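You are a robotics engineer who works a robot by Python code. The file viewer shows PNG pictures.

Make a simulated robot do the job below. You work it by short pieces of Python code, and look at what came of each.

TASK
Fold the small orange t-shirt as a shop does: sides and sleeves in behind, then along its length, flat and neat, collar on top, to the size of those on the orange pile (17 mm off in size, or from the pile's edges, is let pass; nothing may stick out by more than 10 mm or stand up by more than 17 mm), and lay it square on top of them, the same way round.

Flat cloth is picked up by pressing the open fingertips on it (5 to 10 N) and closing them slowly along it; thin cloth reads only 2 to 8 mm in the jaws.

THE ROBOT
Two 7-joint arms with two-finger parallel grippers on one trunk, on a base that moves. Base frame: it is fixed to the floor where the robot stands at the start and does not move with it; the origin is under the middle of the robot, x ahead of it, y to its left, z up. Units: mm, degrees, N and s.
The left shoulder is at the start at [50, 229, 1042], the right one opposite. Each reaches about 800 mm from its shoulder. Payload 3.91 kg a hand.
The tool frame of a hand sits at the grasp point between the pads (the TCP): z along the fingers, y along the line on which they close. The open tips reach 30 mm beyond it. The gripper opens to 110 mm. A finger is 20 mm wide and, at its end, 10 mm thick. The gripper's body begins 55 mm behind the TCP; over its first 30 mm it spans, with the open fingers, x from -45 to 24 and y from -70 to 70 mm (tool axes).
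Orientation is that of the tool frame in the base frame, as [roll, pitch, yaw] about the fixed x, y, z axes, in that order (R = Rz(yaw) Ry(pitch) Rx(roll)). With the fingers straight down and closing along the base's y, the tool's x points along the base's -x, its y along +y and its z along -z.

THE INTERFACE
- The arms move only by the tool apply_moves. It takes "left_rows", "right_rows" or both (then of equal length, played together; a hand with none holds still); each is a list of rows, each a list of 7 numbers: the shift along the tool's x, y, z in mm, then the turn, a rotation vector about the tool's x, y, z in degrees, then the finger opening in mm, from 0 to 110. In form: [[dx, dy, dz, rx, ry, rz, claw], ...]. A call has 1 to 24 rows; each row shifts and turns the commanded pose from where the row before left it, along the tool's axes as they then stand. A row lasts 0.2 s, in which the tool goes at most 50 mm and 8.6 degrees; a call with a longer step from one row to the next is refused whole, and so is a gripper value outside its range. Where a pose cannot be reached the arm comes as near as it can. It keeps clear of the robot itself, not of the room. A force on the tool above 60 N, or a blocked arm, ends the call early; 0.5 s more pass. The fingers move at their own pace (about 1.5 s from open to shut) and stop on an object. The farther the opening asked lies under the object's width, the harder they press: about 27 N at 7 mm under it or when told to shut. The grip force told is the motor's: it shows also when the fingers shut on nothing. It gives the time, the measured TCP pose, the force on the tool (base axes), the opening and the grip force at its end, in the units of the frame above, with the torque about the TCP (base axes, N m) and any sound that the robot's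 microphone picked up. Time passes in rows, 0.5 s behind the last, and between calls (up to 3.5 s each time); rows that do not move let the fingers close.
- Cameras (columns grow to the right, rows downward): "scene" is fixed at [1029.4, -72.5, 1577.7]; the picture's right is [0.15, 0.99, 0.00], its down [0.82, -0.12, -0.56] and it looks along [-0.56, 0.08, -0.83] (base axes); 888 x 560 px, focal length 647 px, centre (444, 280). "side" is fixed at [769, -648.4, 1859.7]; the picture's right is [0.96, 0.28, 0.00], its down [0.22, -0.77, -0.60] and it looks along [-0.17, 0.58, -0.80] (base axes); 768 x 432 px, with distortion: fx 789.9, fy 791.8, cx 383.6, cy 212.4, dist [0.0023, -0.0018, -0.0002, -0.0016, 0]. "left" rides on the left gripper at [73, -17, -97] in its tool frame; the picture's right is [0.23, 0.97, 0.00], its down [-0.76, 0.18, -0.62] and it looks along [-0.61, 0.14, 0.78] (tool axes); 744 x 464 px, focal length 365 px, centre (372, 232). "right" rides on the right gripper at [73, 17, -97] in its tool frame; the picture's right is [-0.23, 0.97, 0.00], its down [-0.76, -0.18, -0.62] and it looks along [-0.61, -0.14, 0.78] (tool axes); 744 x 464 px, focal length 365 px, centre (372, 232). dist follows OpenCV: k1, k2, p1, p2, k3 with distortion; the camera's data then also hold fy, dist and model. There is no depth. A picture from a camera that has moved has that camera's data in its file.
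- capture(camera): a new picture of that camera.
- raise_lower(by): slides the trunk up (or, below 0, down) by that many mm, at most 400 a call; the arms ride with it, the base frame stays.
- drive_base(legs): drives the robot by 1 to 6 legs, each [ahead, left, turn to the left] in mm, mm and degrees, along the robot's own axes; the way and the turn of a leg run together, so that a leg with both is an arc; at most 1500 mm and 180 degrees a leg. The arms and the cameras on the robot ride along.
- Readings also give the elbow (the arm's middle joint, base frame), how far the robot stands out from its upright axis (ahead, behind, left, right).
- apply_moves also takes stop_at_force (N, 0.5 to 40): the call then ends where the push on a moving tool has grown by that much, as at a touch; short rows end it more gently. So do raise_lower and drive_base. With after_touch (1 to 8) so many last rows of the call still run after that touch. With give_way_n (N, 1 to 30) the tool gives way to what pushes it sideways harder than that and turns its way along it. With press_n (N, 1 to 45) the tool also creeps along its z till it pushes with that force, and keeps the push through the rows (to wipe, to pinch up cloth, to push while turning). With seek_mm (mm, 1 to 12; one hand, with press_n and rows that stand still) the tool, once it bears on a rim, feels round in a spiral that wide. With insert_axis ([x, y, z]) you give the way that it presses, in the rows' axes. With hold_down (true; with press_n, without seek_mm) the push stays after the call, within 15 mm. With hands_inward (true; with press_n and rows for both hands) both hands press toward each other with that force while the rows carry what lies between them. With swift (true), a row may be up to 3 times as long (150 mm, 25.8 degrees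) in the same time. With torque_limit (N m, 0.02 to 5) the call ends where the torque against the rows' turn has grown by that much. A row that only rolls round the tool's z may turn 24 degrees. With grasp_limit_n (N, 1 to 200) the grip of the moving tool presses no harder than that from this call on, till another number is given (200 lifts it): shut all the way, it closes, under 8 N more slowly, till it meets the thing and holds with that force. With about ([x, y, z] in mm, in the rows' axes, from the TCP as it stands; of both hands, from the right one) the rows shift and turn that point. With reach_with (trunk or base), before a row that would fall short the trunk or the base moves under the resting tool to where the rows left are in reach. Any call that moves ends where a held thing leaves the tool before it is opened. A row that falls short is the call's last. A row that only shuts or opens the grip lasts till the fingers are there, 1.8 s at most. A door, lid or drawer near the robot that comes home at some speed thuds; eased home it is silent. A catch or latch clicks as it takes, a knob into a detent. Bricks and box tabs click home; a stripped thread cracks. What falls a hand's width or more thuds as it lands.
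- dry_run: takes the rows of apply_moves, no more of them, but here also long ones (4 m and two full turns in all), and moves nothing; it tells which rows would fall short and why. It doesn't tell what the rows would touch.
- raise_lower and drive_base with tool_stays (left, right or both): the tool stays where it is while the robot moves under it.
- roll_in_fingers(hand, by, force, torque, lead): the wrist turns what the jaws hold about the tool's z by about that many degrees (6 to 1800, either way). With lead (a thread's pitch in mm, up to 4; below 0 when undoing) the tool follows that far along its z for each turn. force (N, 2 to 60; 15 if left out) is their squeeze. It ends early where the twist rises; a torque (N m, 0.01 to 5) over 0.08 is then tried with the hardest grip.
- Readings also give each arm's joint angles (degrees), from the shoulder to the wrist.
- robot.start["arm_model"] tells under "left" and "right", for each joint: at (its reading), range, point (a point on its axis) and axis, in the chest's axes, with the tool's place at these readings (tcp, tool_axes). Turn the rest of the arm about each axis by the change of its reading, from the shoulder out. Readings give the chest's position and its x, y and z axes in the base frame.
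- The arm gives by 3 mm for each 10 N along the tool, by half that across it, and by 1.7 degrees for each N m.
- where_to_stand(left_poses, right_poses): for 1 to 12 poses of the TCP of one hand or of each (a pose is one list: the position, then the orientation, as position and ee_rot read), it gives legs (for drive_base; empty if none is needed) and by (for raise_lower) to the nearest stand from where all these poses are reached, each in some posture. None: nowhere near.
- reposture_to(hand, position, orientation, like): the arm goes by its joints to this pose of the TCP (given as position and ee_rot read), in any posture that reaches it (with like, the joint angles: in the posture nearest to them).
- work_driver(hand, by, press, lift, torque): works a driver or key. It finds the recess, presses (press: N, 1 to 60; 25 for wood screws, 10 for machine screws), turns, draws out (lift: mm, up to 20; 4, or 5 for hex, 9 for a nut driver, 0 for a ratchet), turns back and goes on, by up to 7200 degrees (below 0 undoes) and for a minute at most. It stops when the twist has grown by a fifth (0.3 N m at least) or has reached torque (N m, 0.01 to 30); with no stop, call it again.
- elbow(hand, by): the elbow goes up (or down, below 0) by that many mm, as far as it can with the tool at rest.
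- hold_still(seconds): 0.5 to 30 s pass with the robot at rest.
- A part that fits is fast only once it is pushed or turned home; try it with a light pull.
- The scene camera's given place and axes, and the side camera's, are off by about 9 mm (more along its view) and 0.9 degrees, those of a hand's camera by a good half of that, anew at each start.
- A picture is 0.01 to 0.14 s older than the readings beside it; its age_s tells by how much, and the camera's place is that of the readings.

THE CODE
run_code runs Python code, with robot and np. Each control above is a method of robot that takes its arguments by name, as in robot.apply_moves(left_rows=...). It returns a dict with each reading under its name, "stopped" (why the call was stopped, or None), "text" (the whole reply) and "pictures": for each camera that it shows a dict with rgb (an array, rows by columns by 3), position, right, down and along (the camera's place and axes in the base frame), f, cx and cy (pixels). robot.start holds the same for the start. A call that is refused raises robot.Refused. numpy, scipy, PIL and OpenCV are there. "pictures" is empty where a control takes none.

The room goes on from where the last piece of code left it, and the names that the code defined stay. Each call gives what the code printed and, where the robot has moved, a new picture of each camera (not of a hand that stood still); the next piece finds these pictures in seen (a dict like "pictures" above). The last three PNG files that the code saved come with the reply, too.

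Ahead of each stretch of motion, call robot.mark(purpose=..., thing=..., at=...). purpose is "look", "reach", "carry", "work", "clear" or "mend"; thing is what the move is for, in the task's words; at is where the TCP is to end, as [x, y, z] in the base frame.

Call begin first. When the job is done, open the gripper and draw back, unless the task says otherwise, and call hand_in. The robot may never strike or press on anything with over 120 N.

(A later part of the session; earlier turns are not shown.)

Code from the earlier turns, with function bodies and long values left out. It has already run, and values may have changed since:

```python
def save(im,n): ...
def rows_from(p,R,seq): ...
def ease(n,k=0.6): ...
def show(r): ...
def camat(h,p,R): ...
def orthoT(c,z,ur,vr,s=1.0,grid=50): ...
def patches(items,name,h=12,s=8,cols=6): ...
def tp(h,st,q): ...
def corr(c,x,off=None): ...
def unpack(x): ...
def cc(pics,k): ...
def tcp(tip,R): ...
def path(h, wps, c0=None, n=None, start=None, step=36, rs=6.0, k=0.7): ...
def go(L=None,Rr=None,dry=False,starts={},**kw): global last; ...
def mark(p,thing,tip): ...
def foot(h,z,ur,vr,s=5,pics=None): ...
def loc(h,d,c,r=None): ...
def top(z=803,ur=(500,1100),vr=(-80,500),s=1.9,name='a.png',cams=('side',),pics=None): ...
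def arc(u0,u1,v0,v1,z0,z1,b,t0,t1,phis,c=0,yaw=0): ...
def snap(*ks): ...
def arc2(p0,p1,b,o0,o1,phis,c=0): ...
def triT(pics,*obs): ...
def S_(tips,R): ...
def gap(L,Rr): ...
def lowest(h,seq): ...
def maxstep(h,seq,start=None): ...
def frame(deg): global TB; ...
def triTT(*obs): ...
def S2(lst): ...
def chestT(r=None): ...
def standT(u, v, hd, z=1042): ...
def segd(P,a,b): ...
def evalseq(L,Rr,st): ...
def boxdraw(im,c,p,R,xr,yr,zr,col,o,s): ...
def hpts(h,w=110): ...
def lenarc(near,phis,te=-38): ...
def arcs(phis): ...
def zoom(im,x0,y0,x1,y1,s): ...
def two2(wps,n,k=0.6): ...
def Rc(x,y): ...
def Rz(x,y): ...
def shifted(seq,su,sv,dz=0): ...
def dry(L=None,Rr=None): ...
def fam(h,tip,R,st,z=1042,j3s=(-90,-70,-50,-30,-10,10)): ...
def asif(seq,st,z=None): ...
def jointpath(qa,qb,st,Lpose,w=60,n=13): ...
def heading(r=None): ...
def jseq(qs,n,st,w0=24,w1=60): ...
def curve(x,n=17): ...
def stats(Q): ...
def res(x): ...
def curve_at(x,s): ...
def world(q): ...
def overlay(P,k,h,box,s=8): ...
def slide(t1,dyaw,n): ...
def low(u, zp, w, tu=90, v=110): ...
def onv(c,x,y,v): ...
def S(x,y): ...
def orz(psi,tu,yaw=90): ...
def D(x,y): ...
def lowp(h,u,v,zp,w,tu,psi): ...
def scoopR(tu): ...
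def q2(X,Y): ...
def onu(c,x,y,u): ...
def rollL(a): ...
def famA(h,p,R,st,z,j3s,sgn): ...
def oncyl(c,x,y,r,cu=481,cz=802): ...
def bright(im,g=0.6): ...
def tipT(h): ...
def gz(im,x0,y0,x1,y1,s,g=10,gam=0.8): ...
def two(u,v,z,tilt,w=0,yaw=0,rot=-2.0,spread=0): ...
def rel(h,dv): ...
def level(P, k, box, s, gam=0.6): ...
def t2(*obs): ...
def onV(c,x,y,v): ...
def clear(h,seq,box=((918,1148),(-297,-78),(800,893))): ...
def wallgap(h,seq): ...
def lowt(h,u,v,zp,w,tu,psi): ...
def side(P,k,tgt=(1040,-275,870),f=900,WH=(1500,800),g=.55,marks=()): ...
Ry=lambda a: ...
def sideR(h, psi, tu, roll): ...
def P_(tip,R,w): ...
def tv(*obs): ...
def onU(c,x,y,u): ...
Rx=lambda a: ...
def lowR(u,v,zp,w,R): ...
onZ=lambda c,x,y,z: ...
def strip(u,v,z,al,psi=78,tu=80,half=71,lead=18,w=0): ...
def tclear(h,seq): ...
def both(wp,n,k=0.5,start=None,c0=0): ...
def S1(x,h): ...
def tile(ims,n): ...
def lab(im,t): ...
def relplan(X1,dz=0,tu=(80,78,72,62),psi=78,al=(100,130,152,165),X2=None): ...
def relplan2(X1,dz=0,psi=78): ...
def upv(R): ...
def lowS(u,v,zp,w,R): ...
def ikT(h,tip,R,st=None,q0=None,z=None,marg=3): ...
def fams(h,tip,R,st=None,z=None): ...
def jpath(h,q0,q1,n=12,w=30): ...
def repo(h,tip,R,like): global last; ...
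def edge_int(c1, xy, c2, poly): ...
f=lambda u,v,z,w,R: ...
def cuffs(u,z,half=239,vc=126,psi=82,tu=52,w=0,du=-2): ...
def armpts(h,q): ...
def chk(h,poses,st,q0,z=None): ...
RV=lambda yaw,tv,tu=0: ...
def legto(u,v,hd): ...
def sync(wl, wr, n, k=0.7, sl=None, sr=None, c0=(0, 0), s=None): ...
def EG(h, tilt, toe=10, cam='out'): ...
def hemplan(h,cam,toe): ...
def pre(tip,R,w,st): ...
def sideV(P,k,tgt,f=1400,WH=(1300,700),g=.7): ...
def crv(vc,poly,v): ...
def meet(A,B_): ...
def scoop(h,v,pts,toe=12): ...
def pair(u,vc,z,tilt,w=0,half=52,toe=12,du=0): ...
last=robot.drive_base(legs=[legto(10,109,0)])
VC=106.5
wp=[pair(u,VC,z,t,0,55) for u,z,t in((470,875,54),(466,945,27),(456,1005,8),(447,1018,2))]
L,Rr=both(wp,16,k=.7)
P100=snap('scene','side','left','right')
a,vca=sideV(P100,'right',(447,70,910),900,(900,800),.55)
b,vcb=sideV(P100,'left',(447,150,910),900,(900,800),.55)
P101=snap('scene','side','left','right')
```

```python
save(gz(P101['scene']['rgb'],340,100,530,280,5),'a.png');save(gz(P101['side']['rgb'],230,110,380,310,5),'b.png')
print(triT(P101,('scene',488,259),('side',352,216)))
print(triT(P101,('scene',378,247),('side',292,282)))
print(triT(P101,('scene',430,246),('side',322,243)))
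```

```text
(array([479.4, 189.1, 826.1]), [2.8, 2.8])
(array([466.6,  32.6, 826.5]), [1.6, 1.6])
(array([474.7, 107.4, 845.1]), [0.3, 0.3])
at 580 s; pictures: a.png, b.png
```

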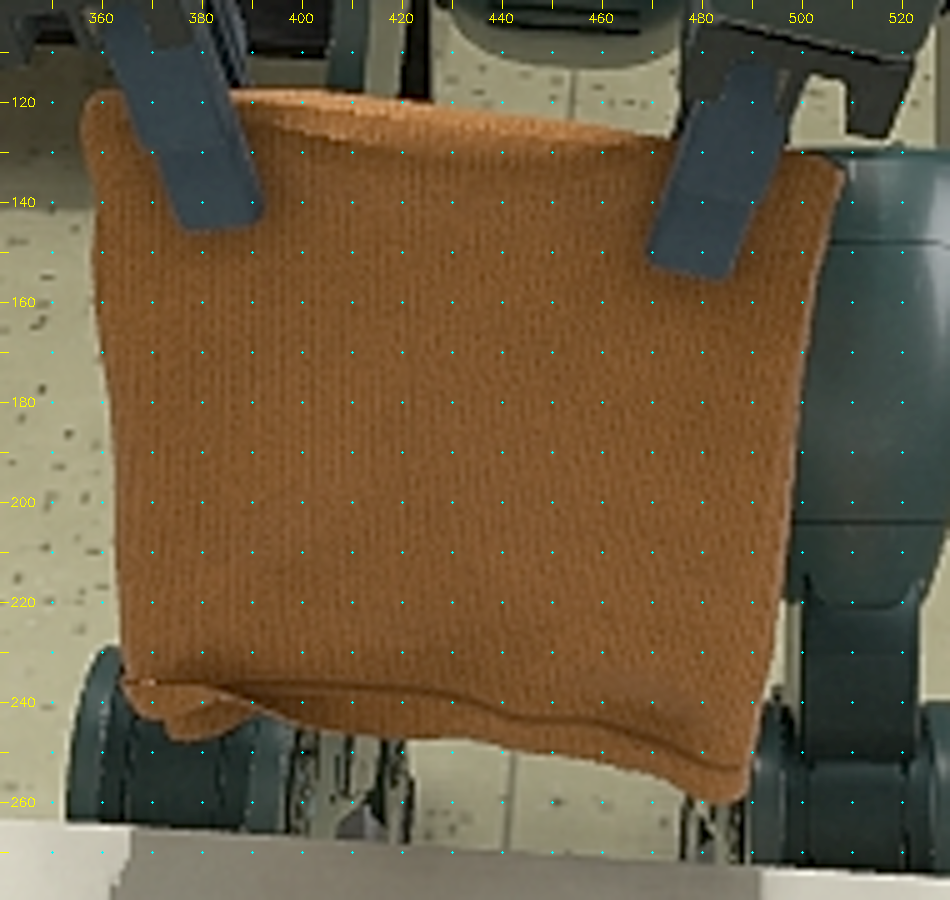

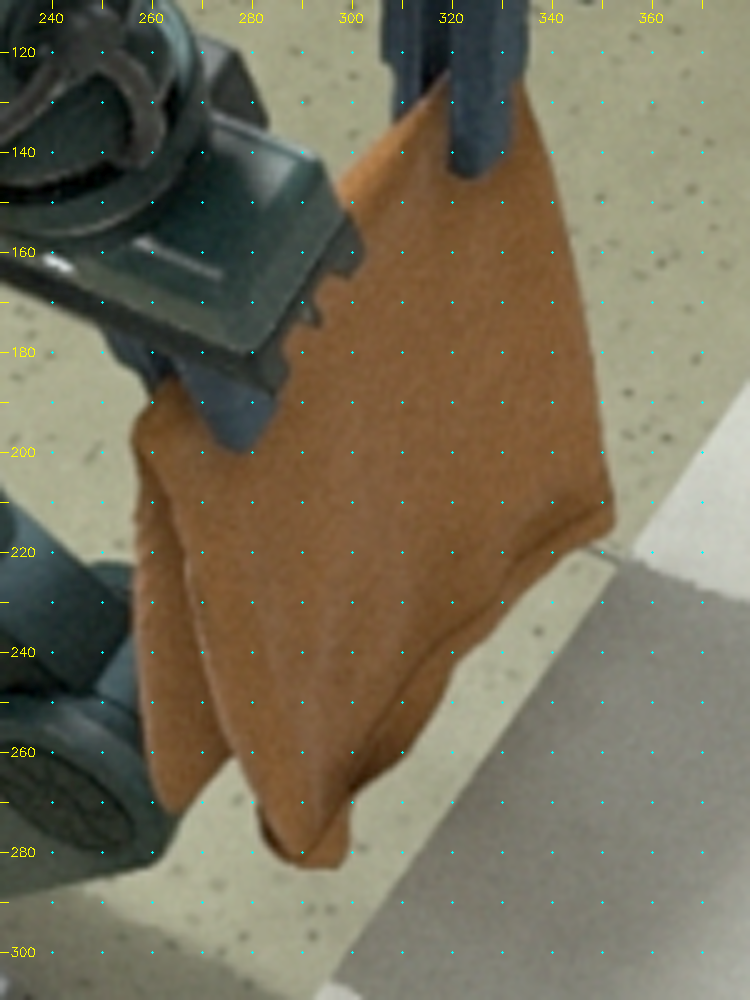

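```python
H=54.5
wp=[pair(429,VC,992,0,0,H),pair(426,VC,935,-8,0,H),pair(436,VC,868,-25,0,H)]
LA,RA=both(wp,14,0.6)
print(dry(LA,RA));print(tclear('left',LA),tclear('right',RA),gap(LA,RA))
for cu in (175,):
  for z,t,u in((868,-25,600),(832,-50,614),(830,-55,614),(850,-50,660),(900,-30,680)):
    x=pair(u,VC,z,t,0,H)
    L=asif([S1(x,'left')],(cu,109,0));R_=asif([S1(x,'right')],(cu,109,0))
    print(cu,u,z,t,dry(L,R_)[:200],tclear('left',[S1(x,'left')]),tclear('right',[S1(x,'right')]))
```

```text
every row is in reach
[210. 203. 193. 179. 161. 142. 126. 112.  98.  87.  77.  70.  65.  62.] [210. 202. 192. 178. 160. 142. 126. 111.  98.  87.  77.  70.  65.  62.] [60. 59. 58. 58. 58. 58. 58. 58. 58. 58. 58. 58. 58. 58.]
175 600 868 -25 every row is in reach [62.] [62.]
175 614 832 -50 every row is in reach [23.] [23.]
175 614 830 -55 every row is in reach [19.] [19.]
175 660 850 -50 left hand would fall short: row 1 (row 1: joint 6 at its end (1 is at the shoulder); short by 14.0 mm and 4.0 degrees; no clear posture reaches the last pose from here; it does with the base 100.0 mm  [41.] [41.]
175 680 900 -30 every row is in reach [93.] [93.]
at 580 s; pictures: scene, side
```

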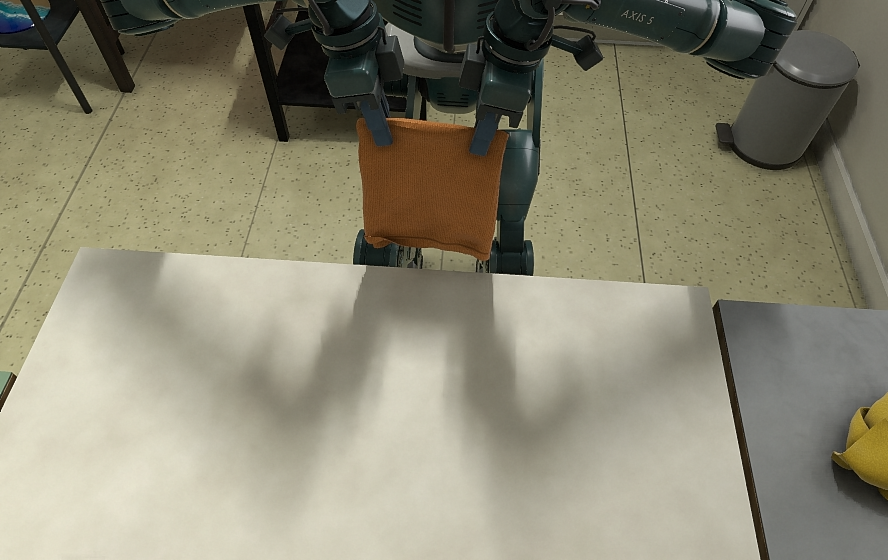

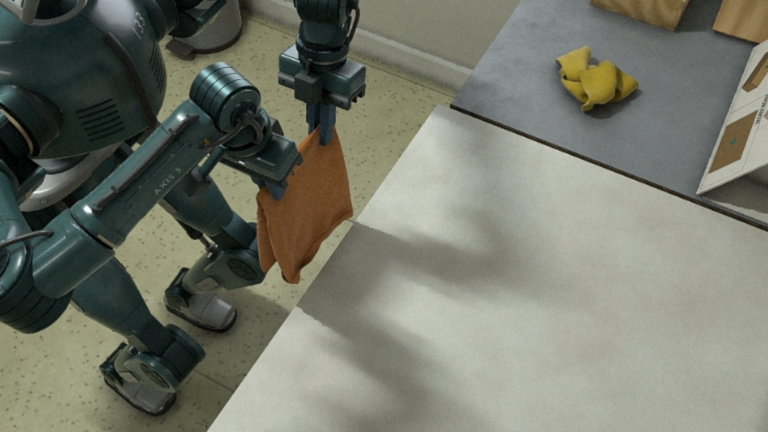

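```python
wp=[pair(428,VC,992,0,0,H),pair(420,VC,935,-8,0,H),pair(420,VC,868,-25,0,H)]
LA,RA=both(wp,14,0.6)
mark('carry','small orange t-shirt',(614,VC,832))
go(LA,RA)
```

```text
t 583.5 stopped None
left tip [420.3 161.7 867.6] z [-0.41 -0.2  -0.89] y [ 0.91 -0.   -0.42] F [-0.3 -0.8 -0.1] w 7.1 g 22.5 q [85.5, 26.0, -79.9, 87.5, 113.2, -98.3, -22.8]
right tip [420.5  52.7 867.2] z [-0.41  0.21 -0.89] y [-0.91 -0.    0.42] F [-0.2  0.6 -0.7] w 7.6 g 15.5 q [87.5, 27.2, -82.8, 88.0, 115.1, -96.3, -23.9]
chest [  11.7  109.  1042.1]
  > left joints allow a turn about the tool's z of: [150.0, -220.0]
  > right joints allow a turn about the tool's z of: [220.0, -150.0]
at 584 s; pictures: scene, right, left, side
```

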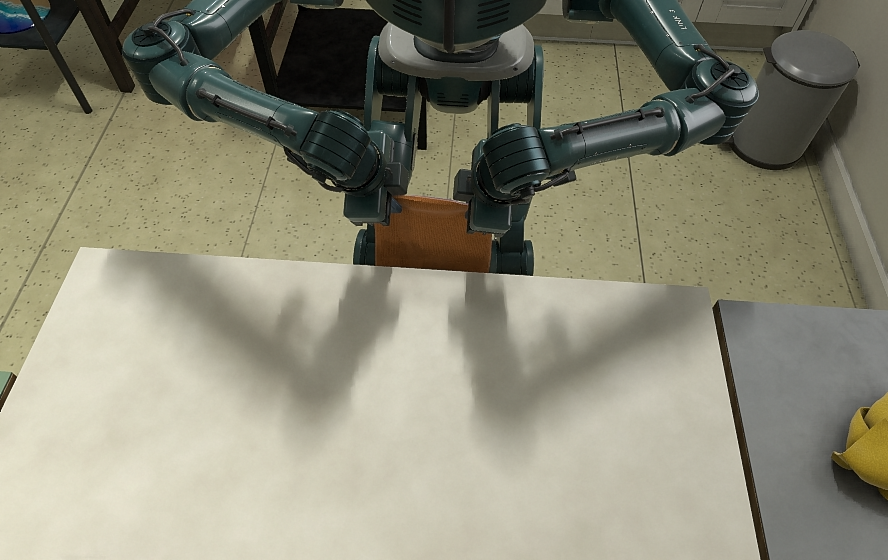

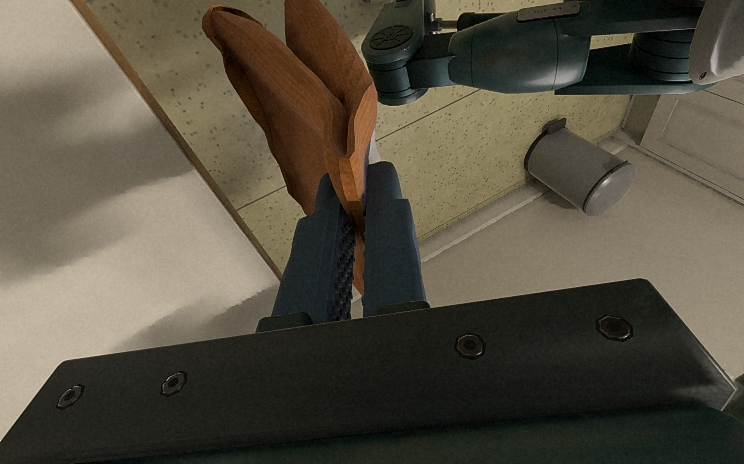

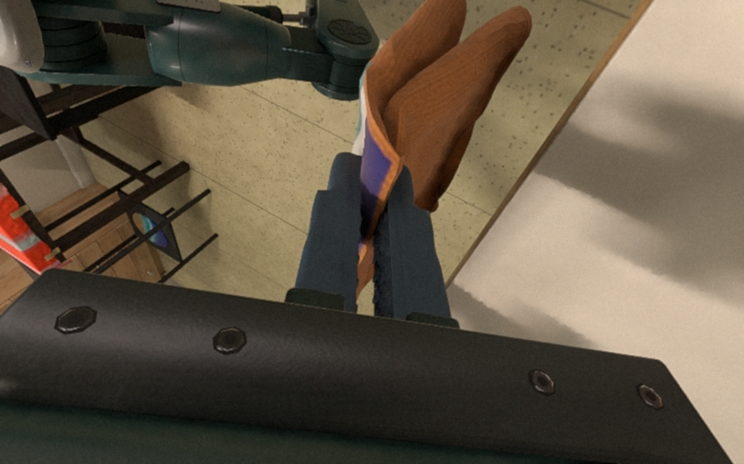

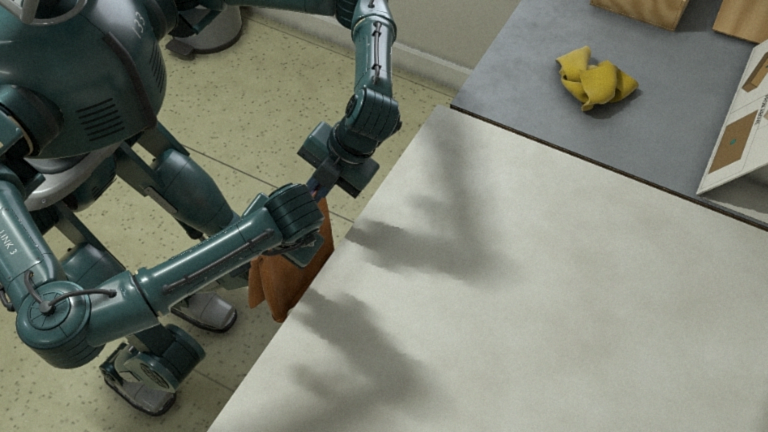

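```python
leg=legto(184,109,0);print(leg)
last=robot.drive_base(legs=[leg]);show(last);print(heading())
```

```text
[172.259245784789, -0.0758561473140157, -0.04373310049199624]
t 587.4 stopped None
left tip [593.1 160.7 867.6] z [-0.41 -0.2  -0.89] y [ 0.91 -0.   -0.42] F [-0.4 -0.7  0. ] w 7.1 g 22.2 q [85.5, 26.0, -79.9, 87.5, 113.2, -98.2, -22.8]
right tip [593.5  52.5 867.6] z [-0.41  0.21 -0.89] y [-0.91 -0.    0.42] F [-0.4  0.5  0. ] w 7.6 g 15.5 q [87.6, 27.0, -82.8, 87.7, 115.2, -96.5, -24.0]
chest [ 184.4  109.2 1042.1]
-0.06191533995975947
at 588 s; pictures: scene, right, left, side
```

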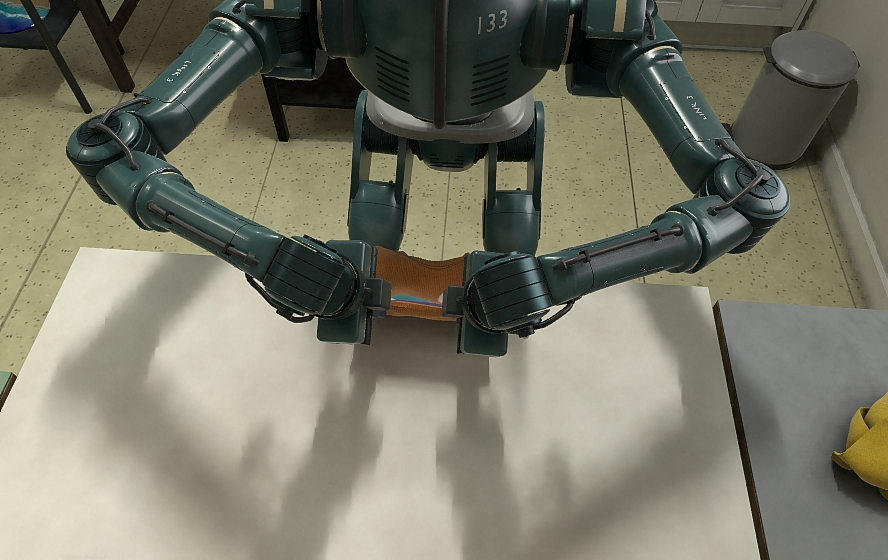

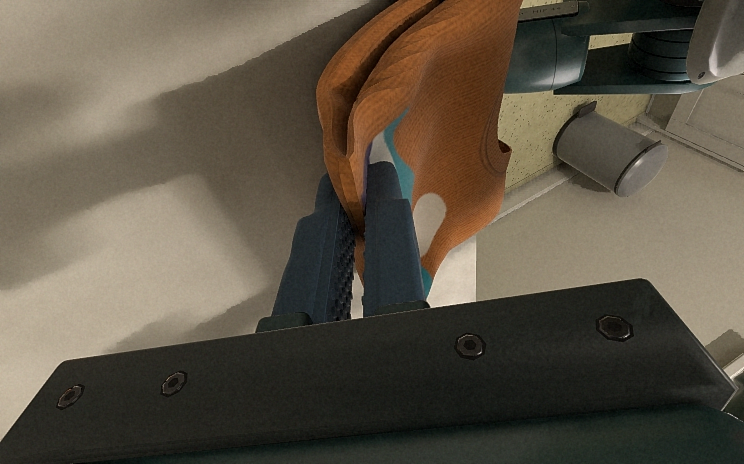

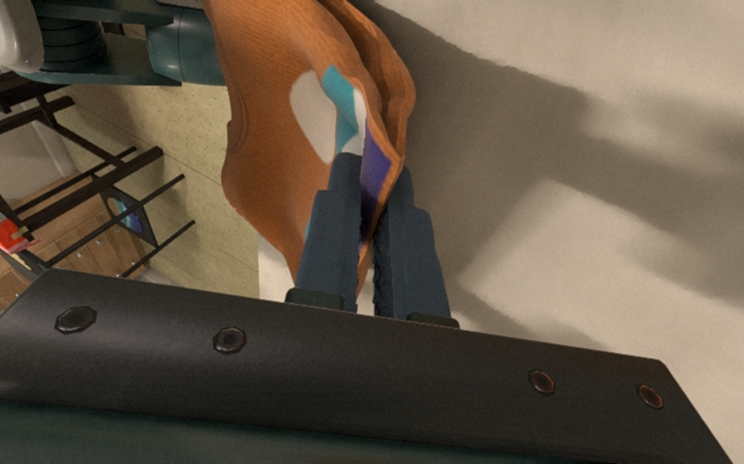

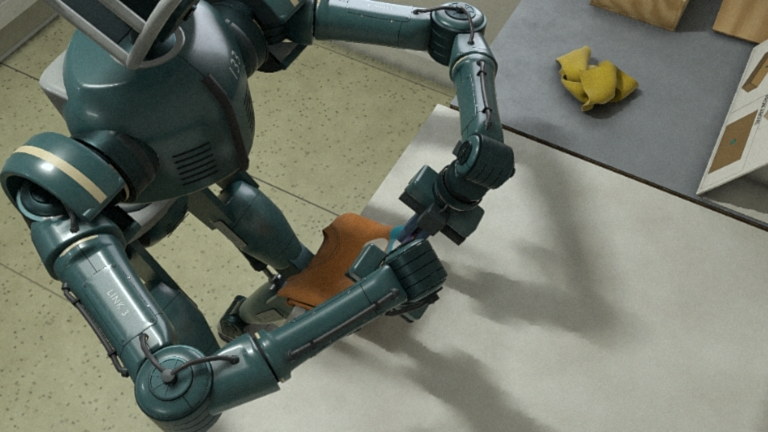

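```python
P102=dict(seen)
save(gz(P102['scene']['rgb'],340,220,530,360,5),'a.png');save(gz(P102['side']['rgb'],260,190,430,330,6),'b.png')
print(triT(P102,('side',323,229),('right',512,149)))
print(triT(P102,('side',323,229),('scene',452,258)))
for z in (805,815,825):
    print(z,onZ(cc(P102,'side'),323,229,z),onZ(cc(P102,'side'),349,213,z),onZ(cc(P102,'side'),278,292,z),onZ(cc(P102,'side'),303,268,z))
```

```text
(array([436.9, 165.5, 785.1]), [0.3, 0.3])
(array([458.6, 142.5, 813.6]), [9.7, 9.7])
805 [445.5 154.1 805. ] [466.3 203.1 805. ] [447.1  18.  805. ] [457.4  74.1 805. ]
815 [449.7 148.3 815. ] [470.3 196.8 815. ] [451.3  13.5 815. ] [461.5  69.  815. ]
825 [453.9 142.5 825. ] [474.3 190.5 825. ] [455.5   9.  825. ] [465.6  64.  825. ]
at 588 s; pictures: a.png, b.png
```

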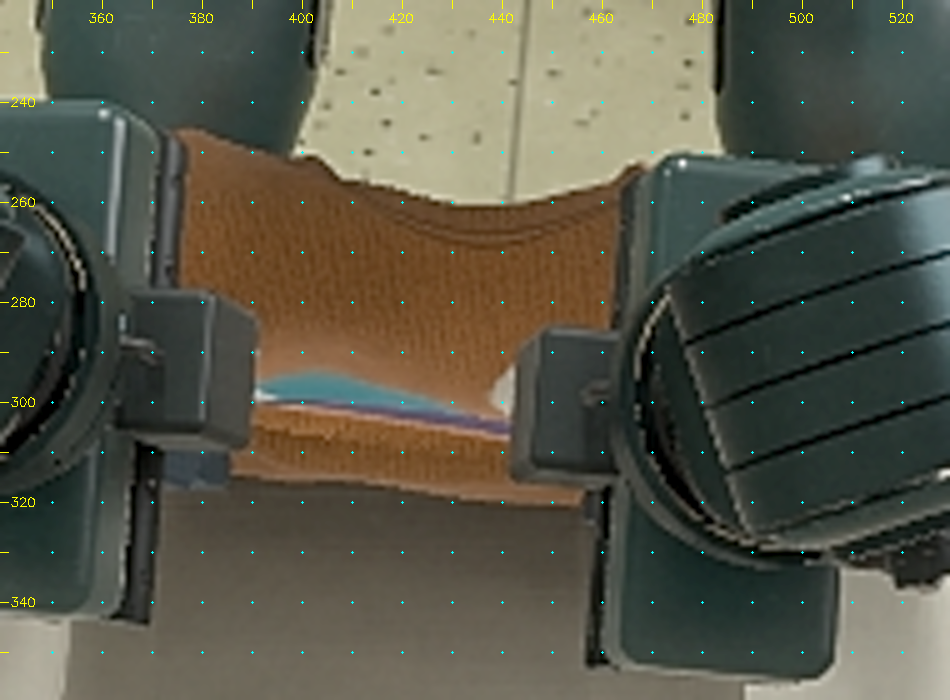

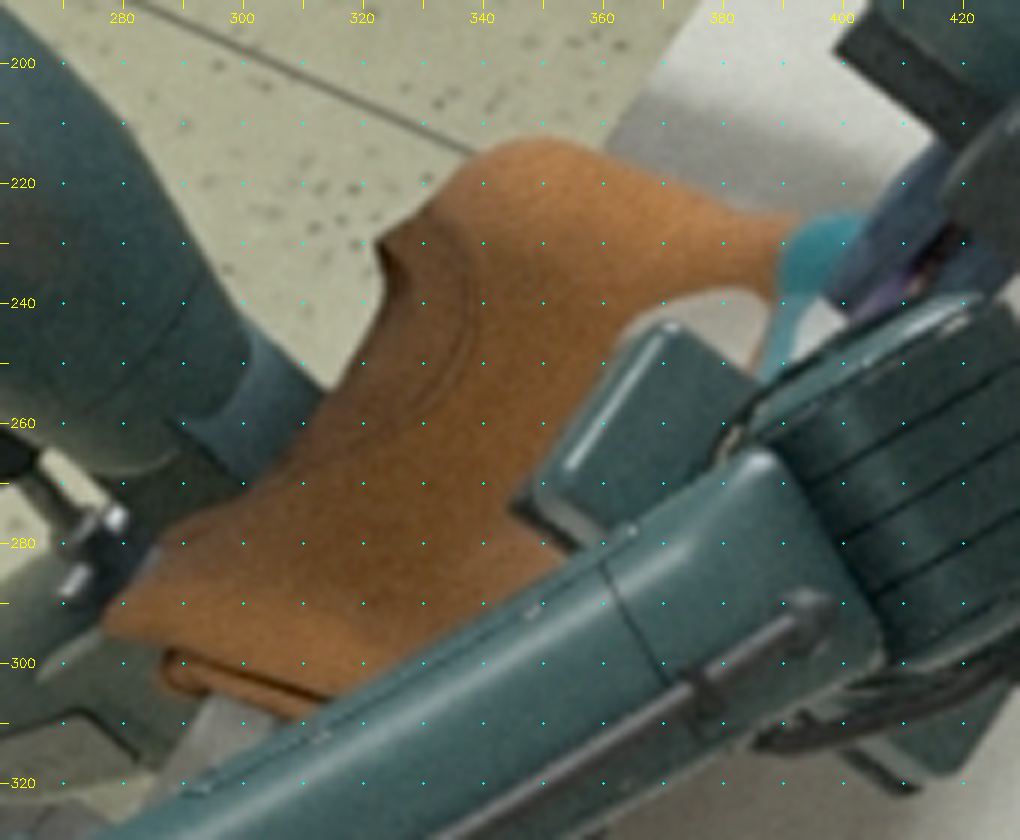

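```python
wp=[pair(604,VC,850,-39,0,H),pair(612,VC,829,-55,0,H)]
LA,RA=both(wp,8,0.6)
print(tclear('left',LA),tclear('right',RA))
go(LA,RA)
P103=snap('scene','side','left','right')
print(triT(P103,('side',323,229),('right',512,149)))
```

```text
[59. 54. 48. 41. 34. 28. 23. 18.] [59. 54. 48. 41. 34. 28. 23. 18.]
t 591.2 stopped None
left tip [610.7 160.5 829.2] z [-0.8  -0.21 -0.56] y [ 0.57  0.   -0.82] F [-0.8 -1.1  0.5] w 7.1 g 21.5 q [81.4, 10.3, -91.4, 47.7, 132.0, -115.0, -38.2]
right tip [610.8  51.9 828.2] z [-0.8   0.21 -0.56] y [-0.58 -0.    0.82] F [-0.3  0.4 -0.2] w 7.4 g 15.2 q [82.2, 10.9, -93.5, 48.2, 133.5, -114.3, -39.2]
chest [ 184.7  109.  1041.5]
  > left joints allow a turn about the tool's z of: [130.0, -220.0]
  > right joints allow a turn about the tool's z of: [220.0, -130.0]
(array([463.7, 135.4, 843.4]), [4.0, 4.0])
at 591 s; pictures: scene, right, left, side
```

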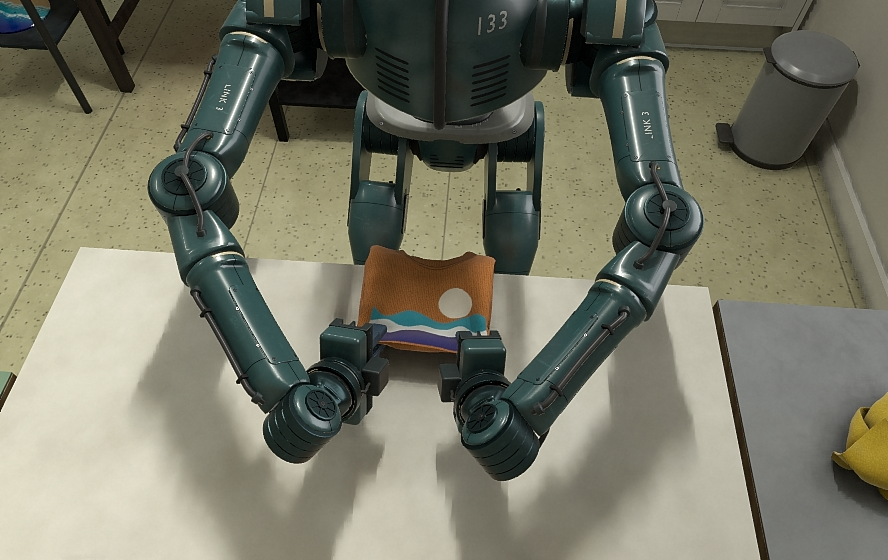

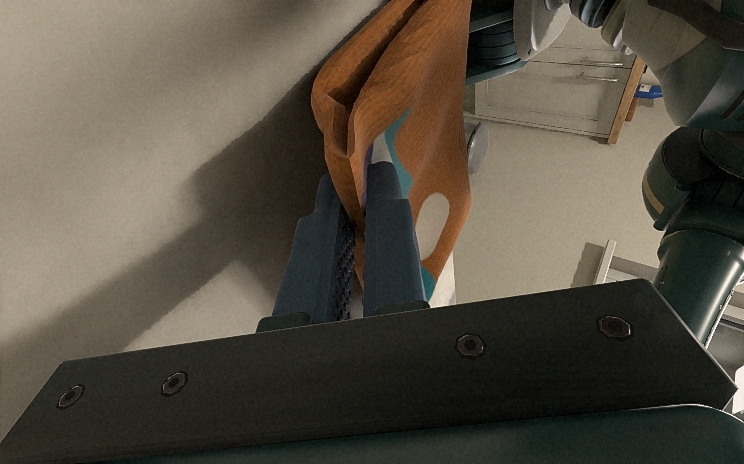

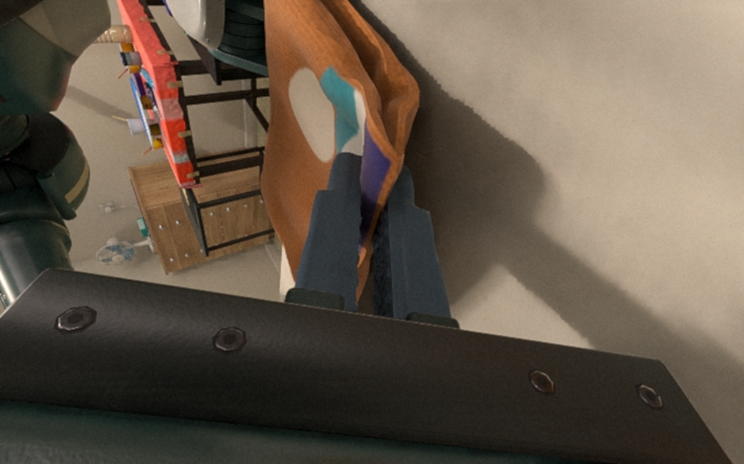

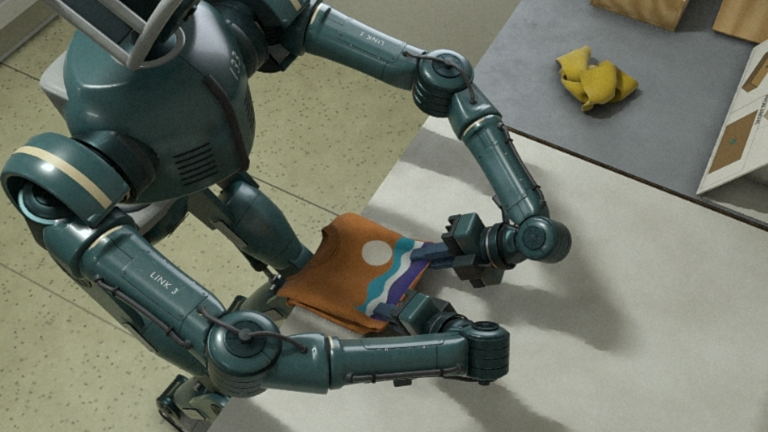

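```python
save(gz(P103['scene']['rgb'],340,225,520,365,6),'a.png');save(gz(P103['side']['rgb'],260,200,440,345,6),'b.png')
print(triT(P103,('side',323,229),('scene',463,256)))
print(triT(P103,('side',278,292),('scene',373,246)))
print(triT(P103,('side',347,213),('scene',494,259)))
for z in (803,808,813): print(z,onZ(cc(P103,'side'),287,301,z),onZ(cc(P103,'side'),290,304,z))
```

```text
(array([446. , 156.4, 795.3]), [4.7, 4.7])
(array([445.6,  20.1, 798.9]), [1.0, 1.0])
(array([464.3, 199.4, 809.3]), [0.9, 0.9])
803 [467.3  12.2 803. ] [474.2  10.  803. ]
808 [469.3  10.  808. ] [476.2   7.8 808. ]
813 [471.3   7.7 813. ] [478.1   5.5 813. ]
at 591 s; pictures: a.png, b.png
```

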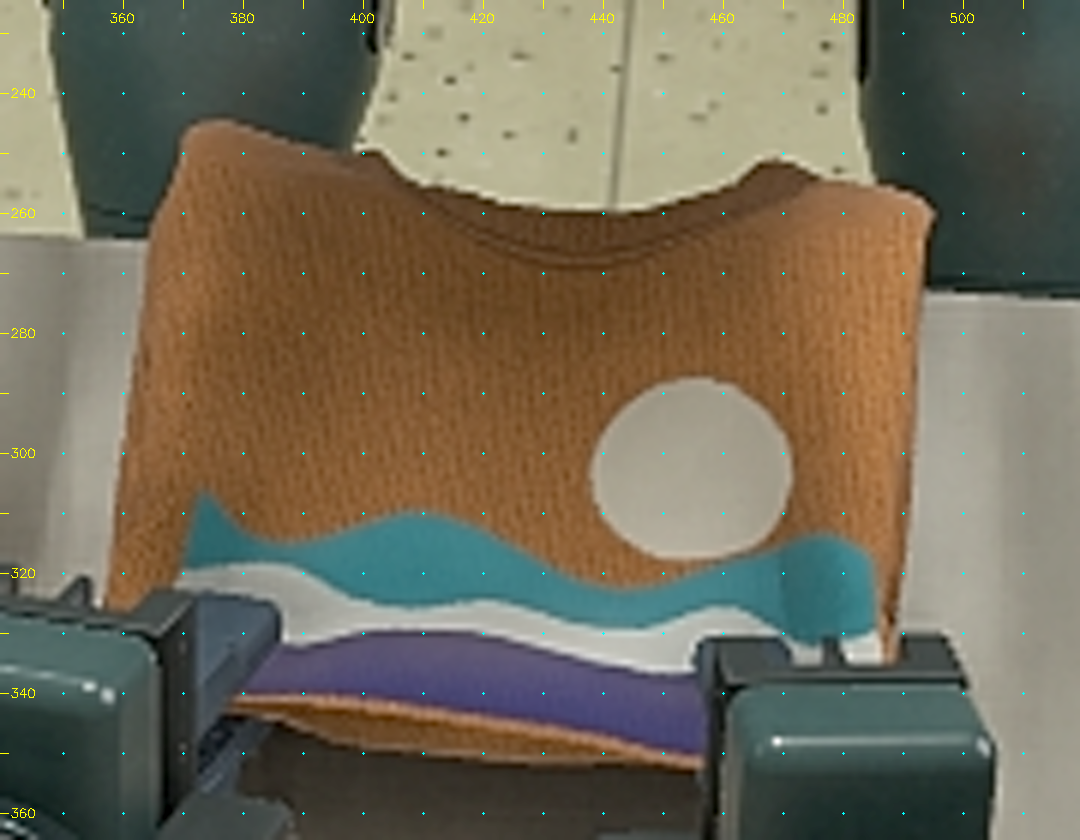

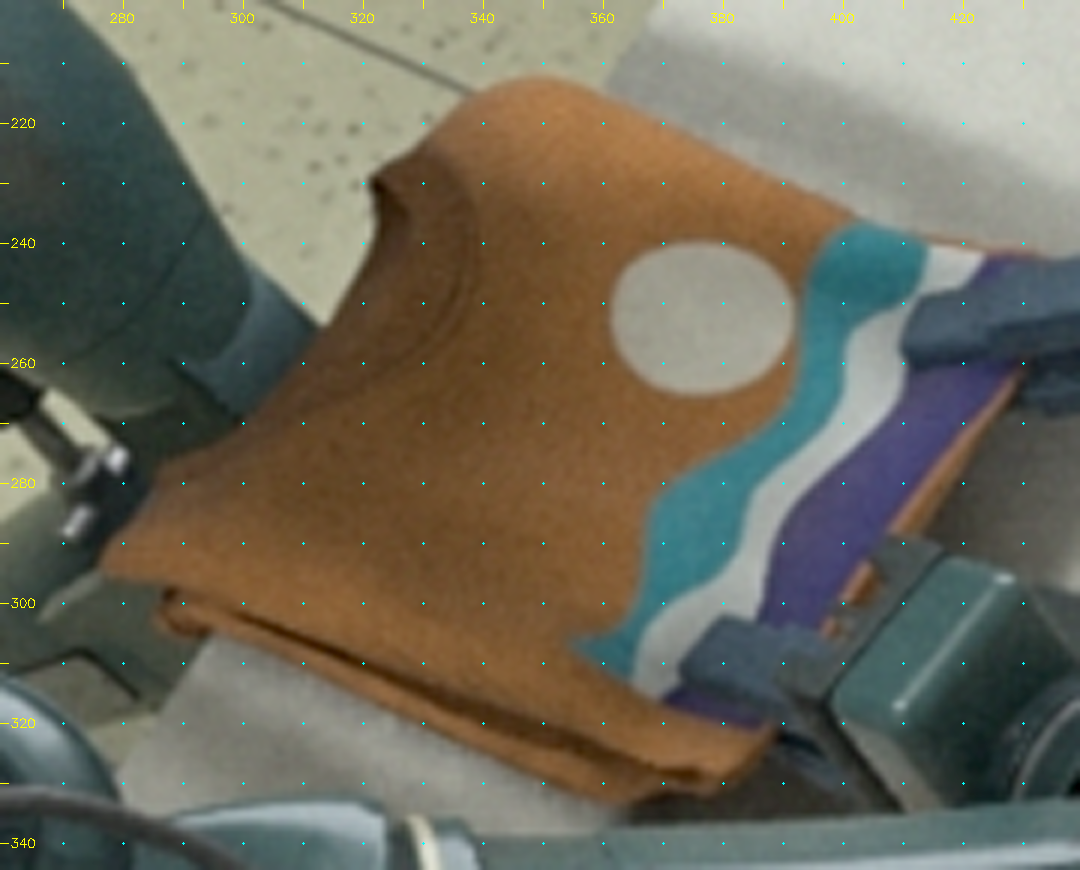

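```python
wp=[pair(596,VC,826,-59,0,H)]
LA,RA=both(wp,5,0.6)
print(tclear('left',LA),tclear('right',RA))
mark('carry','small orange t-shirt',(596,VC,826))
go(LA,RA)
P104=snap('scene','side','left','right')
save(gz(P104['scene']['rgb'],340,215,520,355,6),'a.png');save(gz(P104['side']['rgb'],250,195,430,340,6),'b.png')
```

```text
[17. 15. 12.  9.  8.] [16. 14. 12.  9.  8.]
t 592.7 stopped None
left tip [595.9 161.9 826.1] z [-0.84 -0.21 -0.5 ] y [ 0.51 -0.   -0.86] F [-0.7 -1.   0.7] w 7.1 g 22.1 q [80.2, 11.3, -92.9, 49.6, 135.6, -115.1, -36.8]
right tip [595.9  52.4 826.9] z [-0.84  0.2  -0.5 ] y [-0.51  0.    0.86] F [-0.4  0.4  0.1] w 7.4 g 15.5 q [80.4, 11.3, -93.2, 49.6, 135.5, -115.7, -36.9]
chest [ 184.8  109.2 1043. ]
  > left joints allow a turn about the tool's z of: [130.0, -220.0]
  > right joints allow a turn about the tool's z of: [220.0, -130.0]
at 593 s; pictures: scene, right, left, side, a.png, b.png
```

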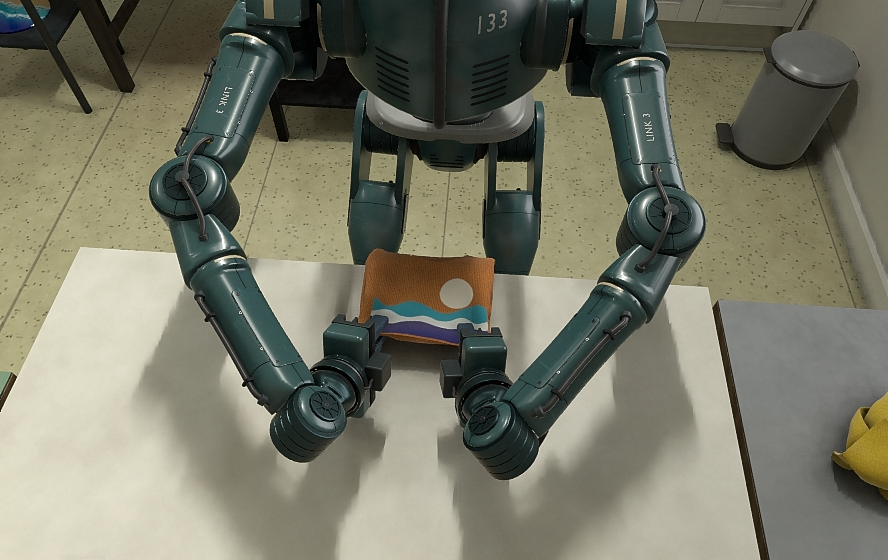

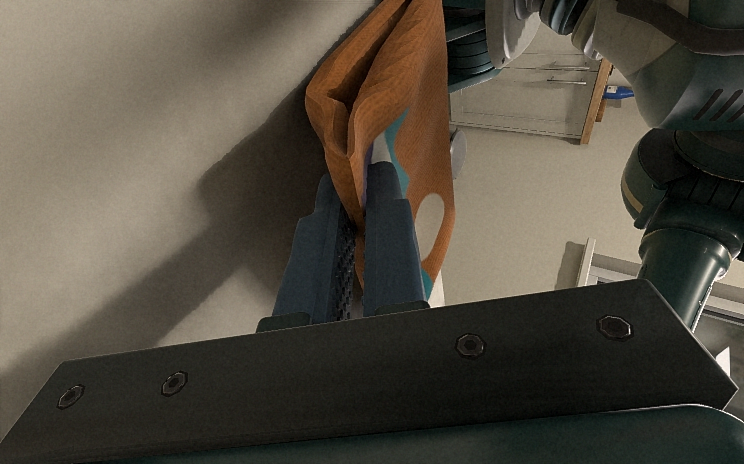

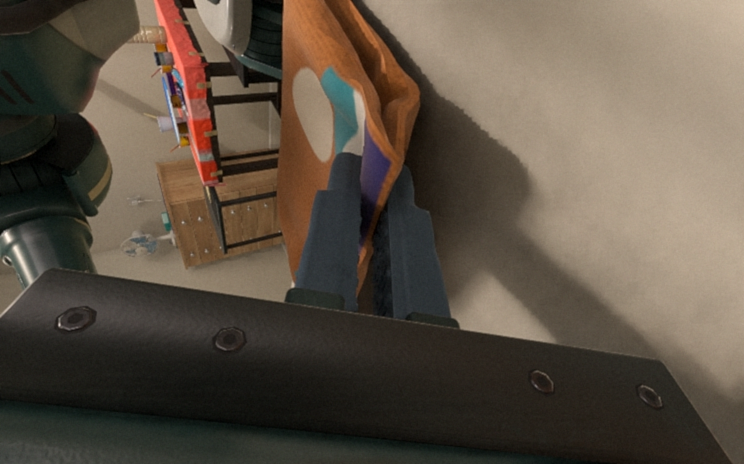

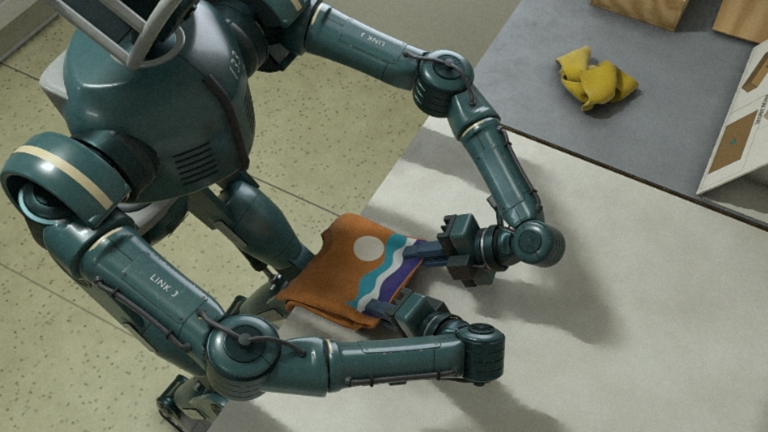

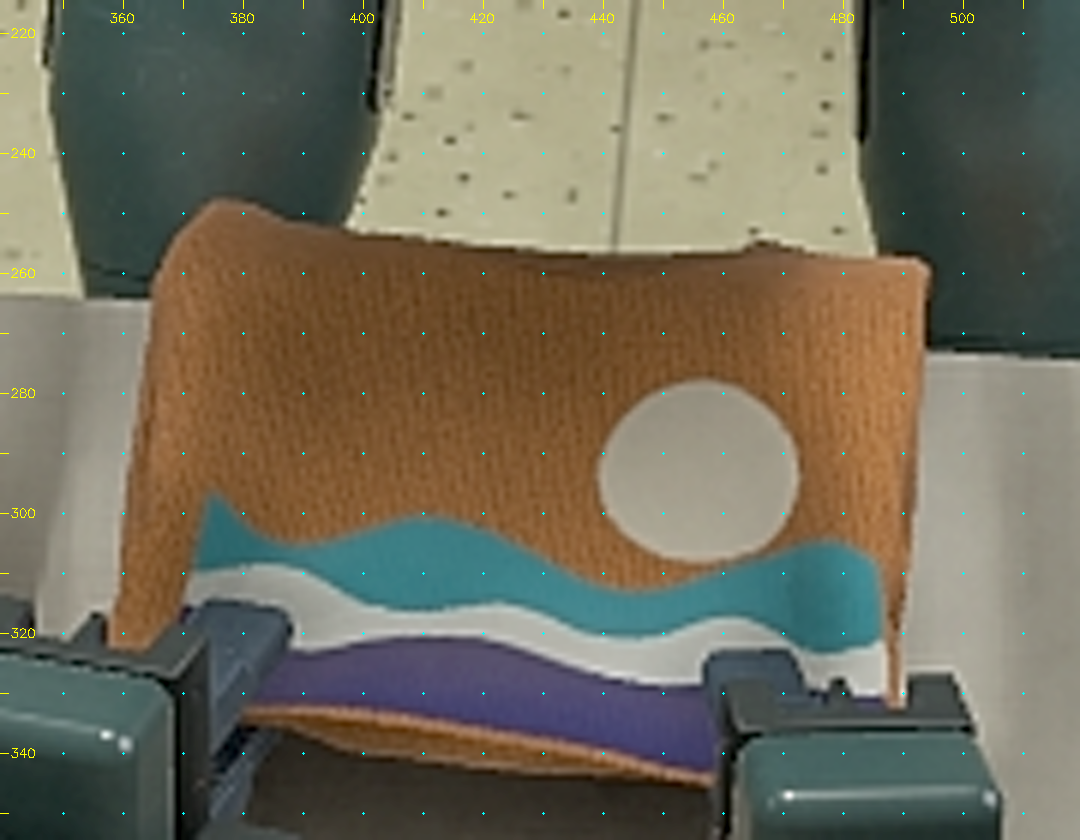

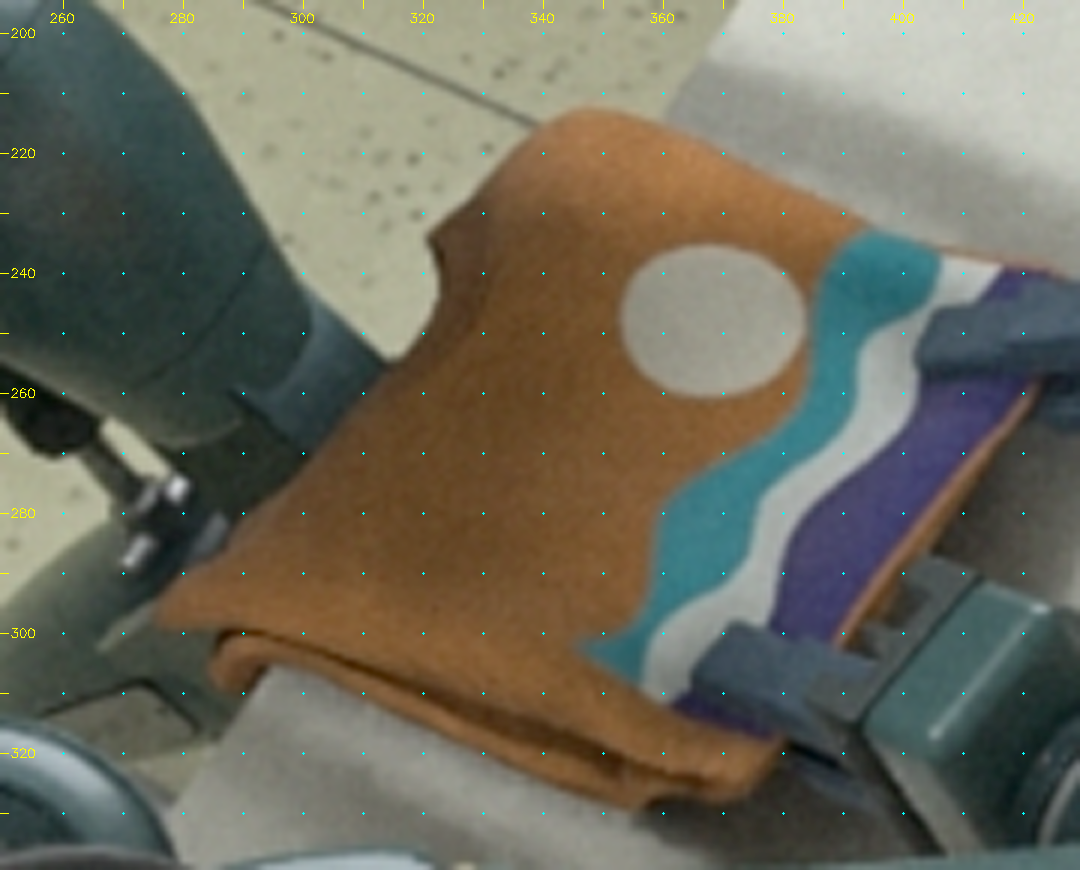

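```python
for P,pts in((P103,[(287,298),(286,302),(291,305),(277,293),(322,230)]),(P104,[(288,301),(285,307),(287,310),(276,296),(321,234)])):
    c=cc(P,'side')
    for x,y in pts: print((x,y),[onV(c,x,y,v) for v in ((15,20,25) if x<300 else (160,165,170))])
print(triT(P104,('side',276,296),('scene',376,248)))
print(triT(P104,('side',321,234),('scene',466,255)))
```

```text
(287, 298) [array([465.9,  15. , 806.8]), array([461.4,  20. , 795.7]), array([456.9,  25. , 784.6])]
(286, 302) [array([462.4,  15. , 791.7]), array([457.9,  20. , 780.5]), array([453.4,  25. , 769.2])]
(291, 305) [array([471.4,  15. , 790.1]), array([467. ,  20. , 778.8]), array([462.6,  25. , 767.6])]
(277, 293) [array([447.5,  15. , 806.8]), array([442.8,  20. , 795.7]), array([438.2,  25. , 784.6])]
(322, 230) [array([439. , 160. , 790.5]), array([435.4, 165. , 781.9]), array([431.7, 170. , 773.3])]
(288, 301) [array([466.8,  15. , 798.5]), array([462.3,  20. , 787.3]), array([457.9,  25. , 776.1])]
(285, 307) [array([458.4,  15. , 772.9]), array([453.9,  20. , 761.5]), array([449.3,  25. , 750. ])]
(287, 310) [array([461.4,  15. , 766. ]), array([456.9,  20. , 754.5]), array([452.4,  25. , 743. ])]
(276, 296) [array([444.2,  15. , 795. ]), array([439.5,  20. , 783.8]), array([434.8,  25. , 772.6])]
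(321, 234) [array([436.1, 160. , 777. ]), array([432.5, 165. , 768.3]), array([428.8, 170. , 759.6])]
(array([437.8,  21.5, 781.2]), [0.6, 0.6])
(array([436.9, 159. , 778.7]), [0.1, 0.1])
at 593 s; pictures: none, as the robot has not moved
```

```python
def pairS(u,vc,zp,tilt,w,half,toe=12):
    return {h:lowS(u,vc+s*half,zp,w,EG(h,tilt,toe)) for h,s in(('left',1),('right',-1))}
x0=pair(605,VC,826,-57,0,H)
LA,RA=both([x0],3,0.6)
up=upv(x0['left'][1]);pad=x0['left'][0]-up*3.7;print(up,pad)
ops=[pairS(pad[0],VC,pad[2],-57,w,H) for w in(10,16,22,26)]
LA+=[S1(x,'left') for x in ops];RA+=[S1(x,'right') for x in ops]
wp=[pairS(632,VC,821,-49,28,H+3),pairS(662,VC,825,-38,28,H+6),pairS(682,VC,870,-20,28,H+8),pairS(668,VC,920,0,30,H+8)]
L2,R2=both(wp,15,0.6,start=[LA[-1][:2],RA[-1][:2]],c0=26)
LA+=L2;RA+=R2
print(len(LA),dry(LA,RA));print(tclear('left',LA),tclear('right',RA),gap(LA,RA))
```

```text
[-0.54 -0.    0.84] [607.02 161.   822.9 ]
22 every row is in reach
[  9.  10.  12.  13.  13.  13.  13.  13.  12.  12.  13.  16.  19.  30.  46.  62.  75.  87.  97. 106. 113. 118.] [ 10.  11.  12.  13.  13.  13.  13.  13.  12.  12.  13.  16.  19.  30.  46.  62.  75.  87.  97. 106. 113. 118.] [58. 58. 58. 58. 58. 58. 58. 59. 61. 63. 66. 68. 70. 72. 73. 74. 74. 74. 74. 74. 74. 74.]
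at 593 s; pictures: scene, side
```

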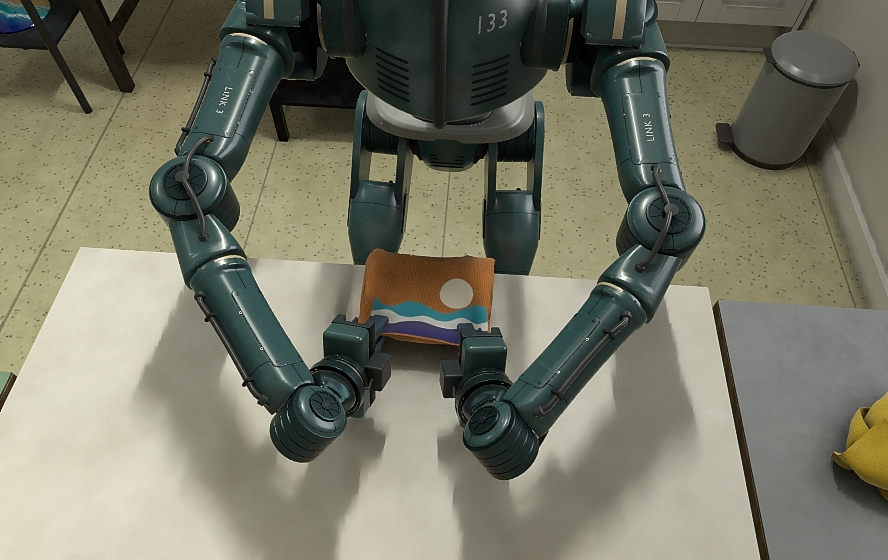

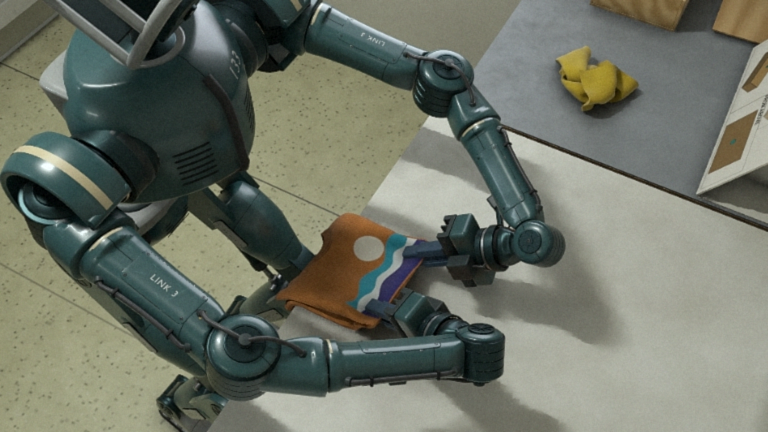

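```python
mark('carry','small orange t-shirt',(605,VC,826))
go(LA[:3],RA[:3])
P105=snap('scene','side','left','right')
save(gz(P105['scene']['rgb'],340,215,520,355,6),'a.png');save(gz(P105['side']['rgb'],250,195,430,340,6),'b.png')
```

```text
t 594.1 stopped None
left tip [605.6 160.3 825.6] z [-0.82 -0.2  -0.53] y [ 0.54  0.   -0.84] F [-1.  -1.1  0.6] w 7.1 g 21.6 q [81.0, 9.8, -93.0, 47.0, 134.0, -115.5, -38.4]
right tip [605.2  51.8 825.8] z [-0.82  0.2  -0.53] y [-0.54 -0.    0.84] F [-0.3  0.1  0.3] w 7.4 g 14.8 q [82.0, 10.2, -95.7, 47.2, 136.1, -115.3, -39.5]
chest [ 185.   109.1 1041.9]
  > left joints allow a turn about the tool's z of: [130.0, -220.0]
  > right joints allow a turn about the tool's z of: [220.0, -130.0]
at 594 s; pictures: scene, right, left, side, a.png, b.png
```

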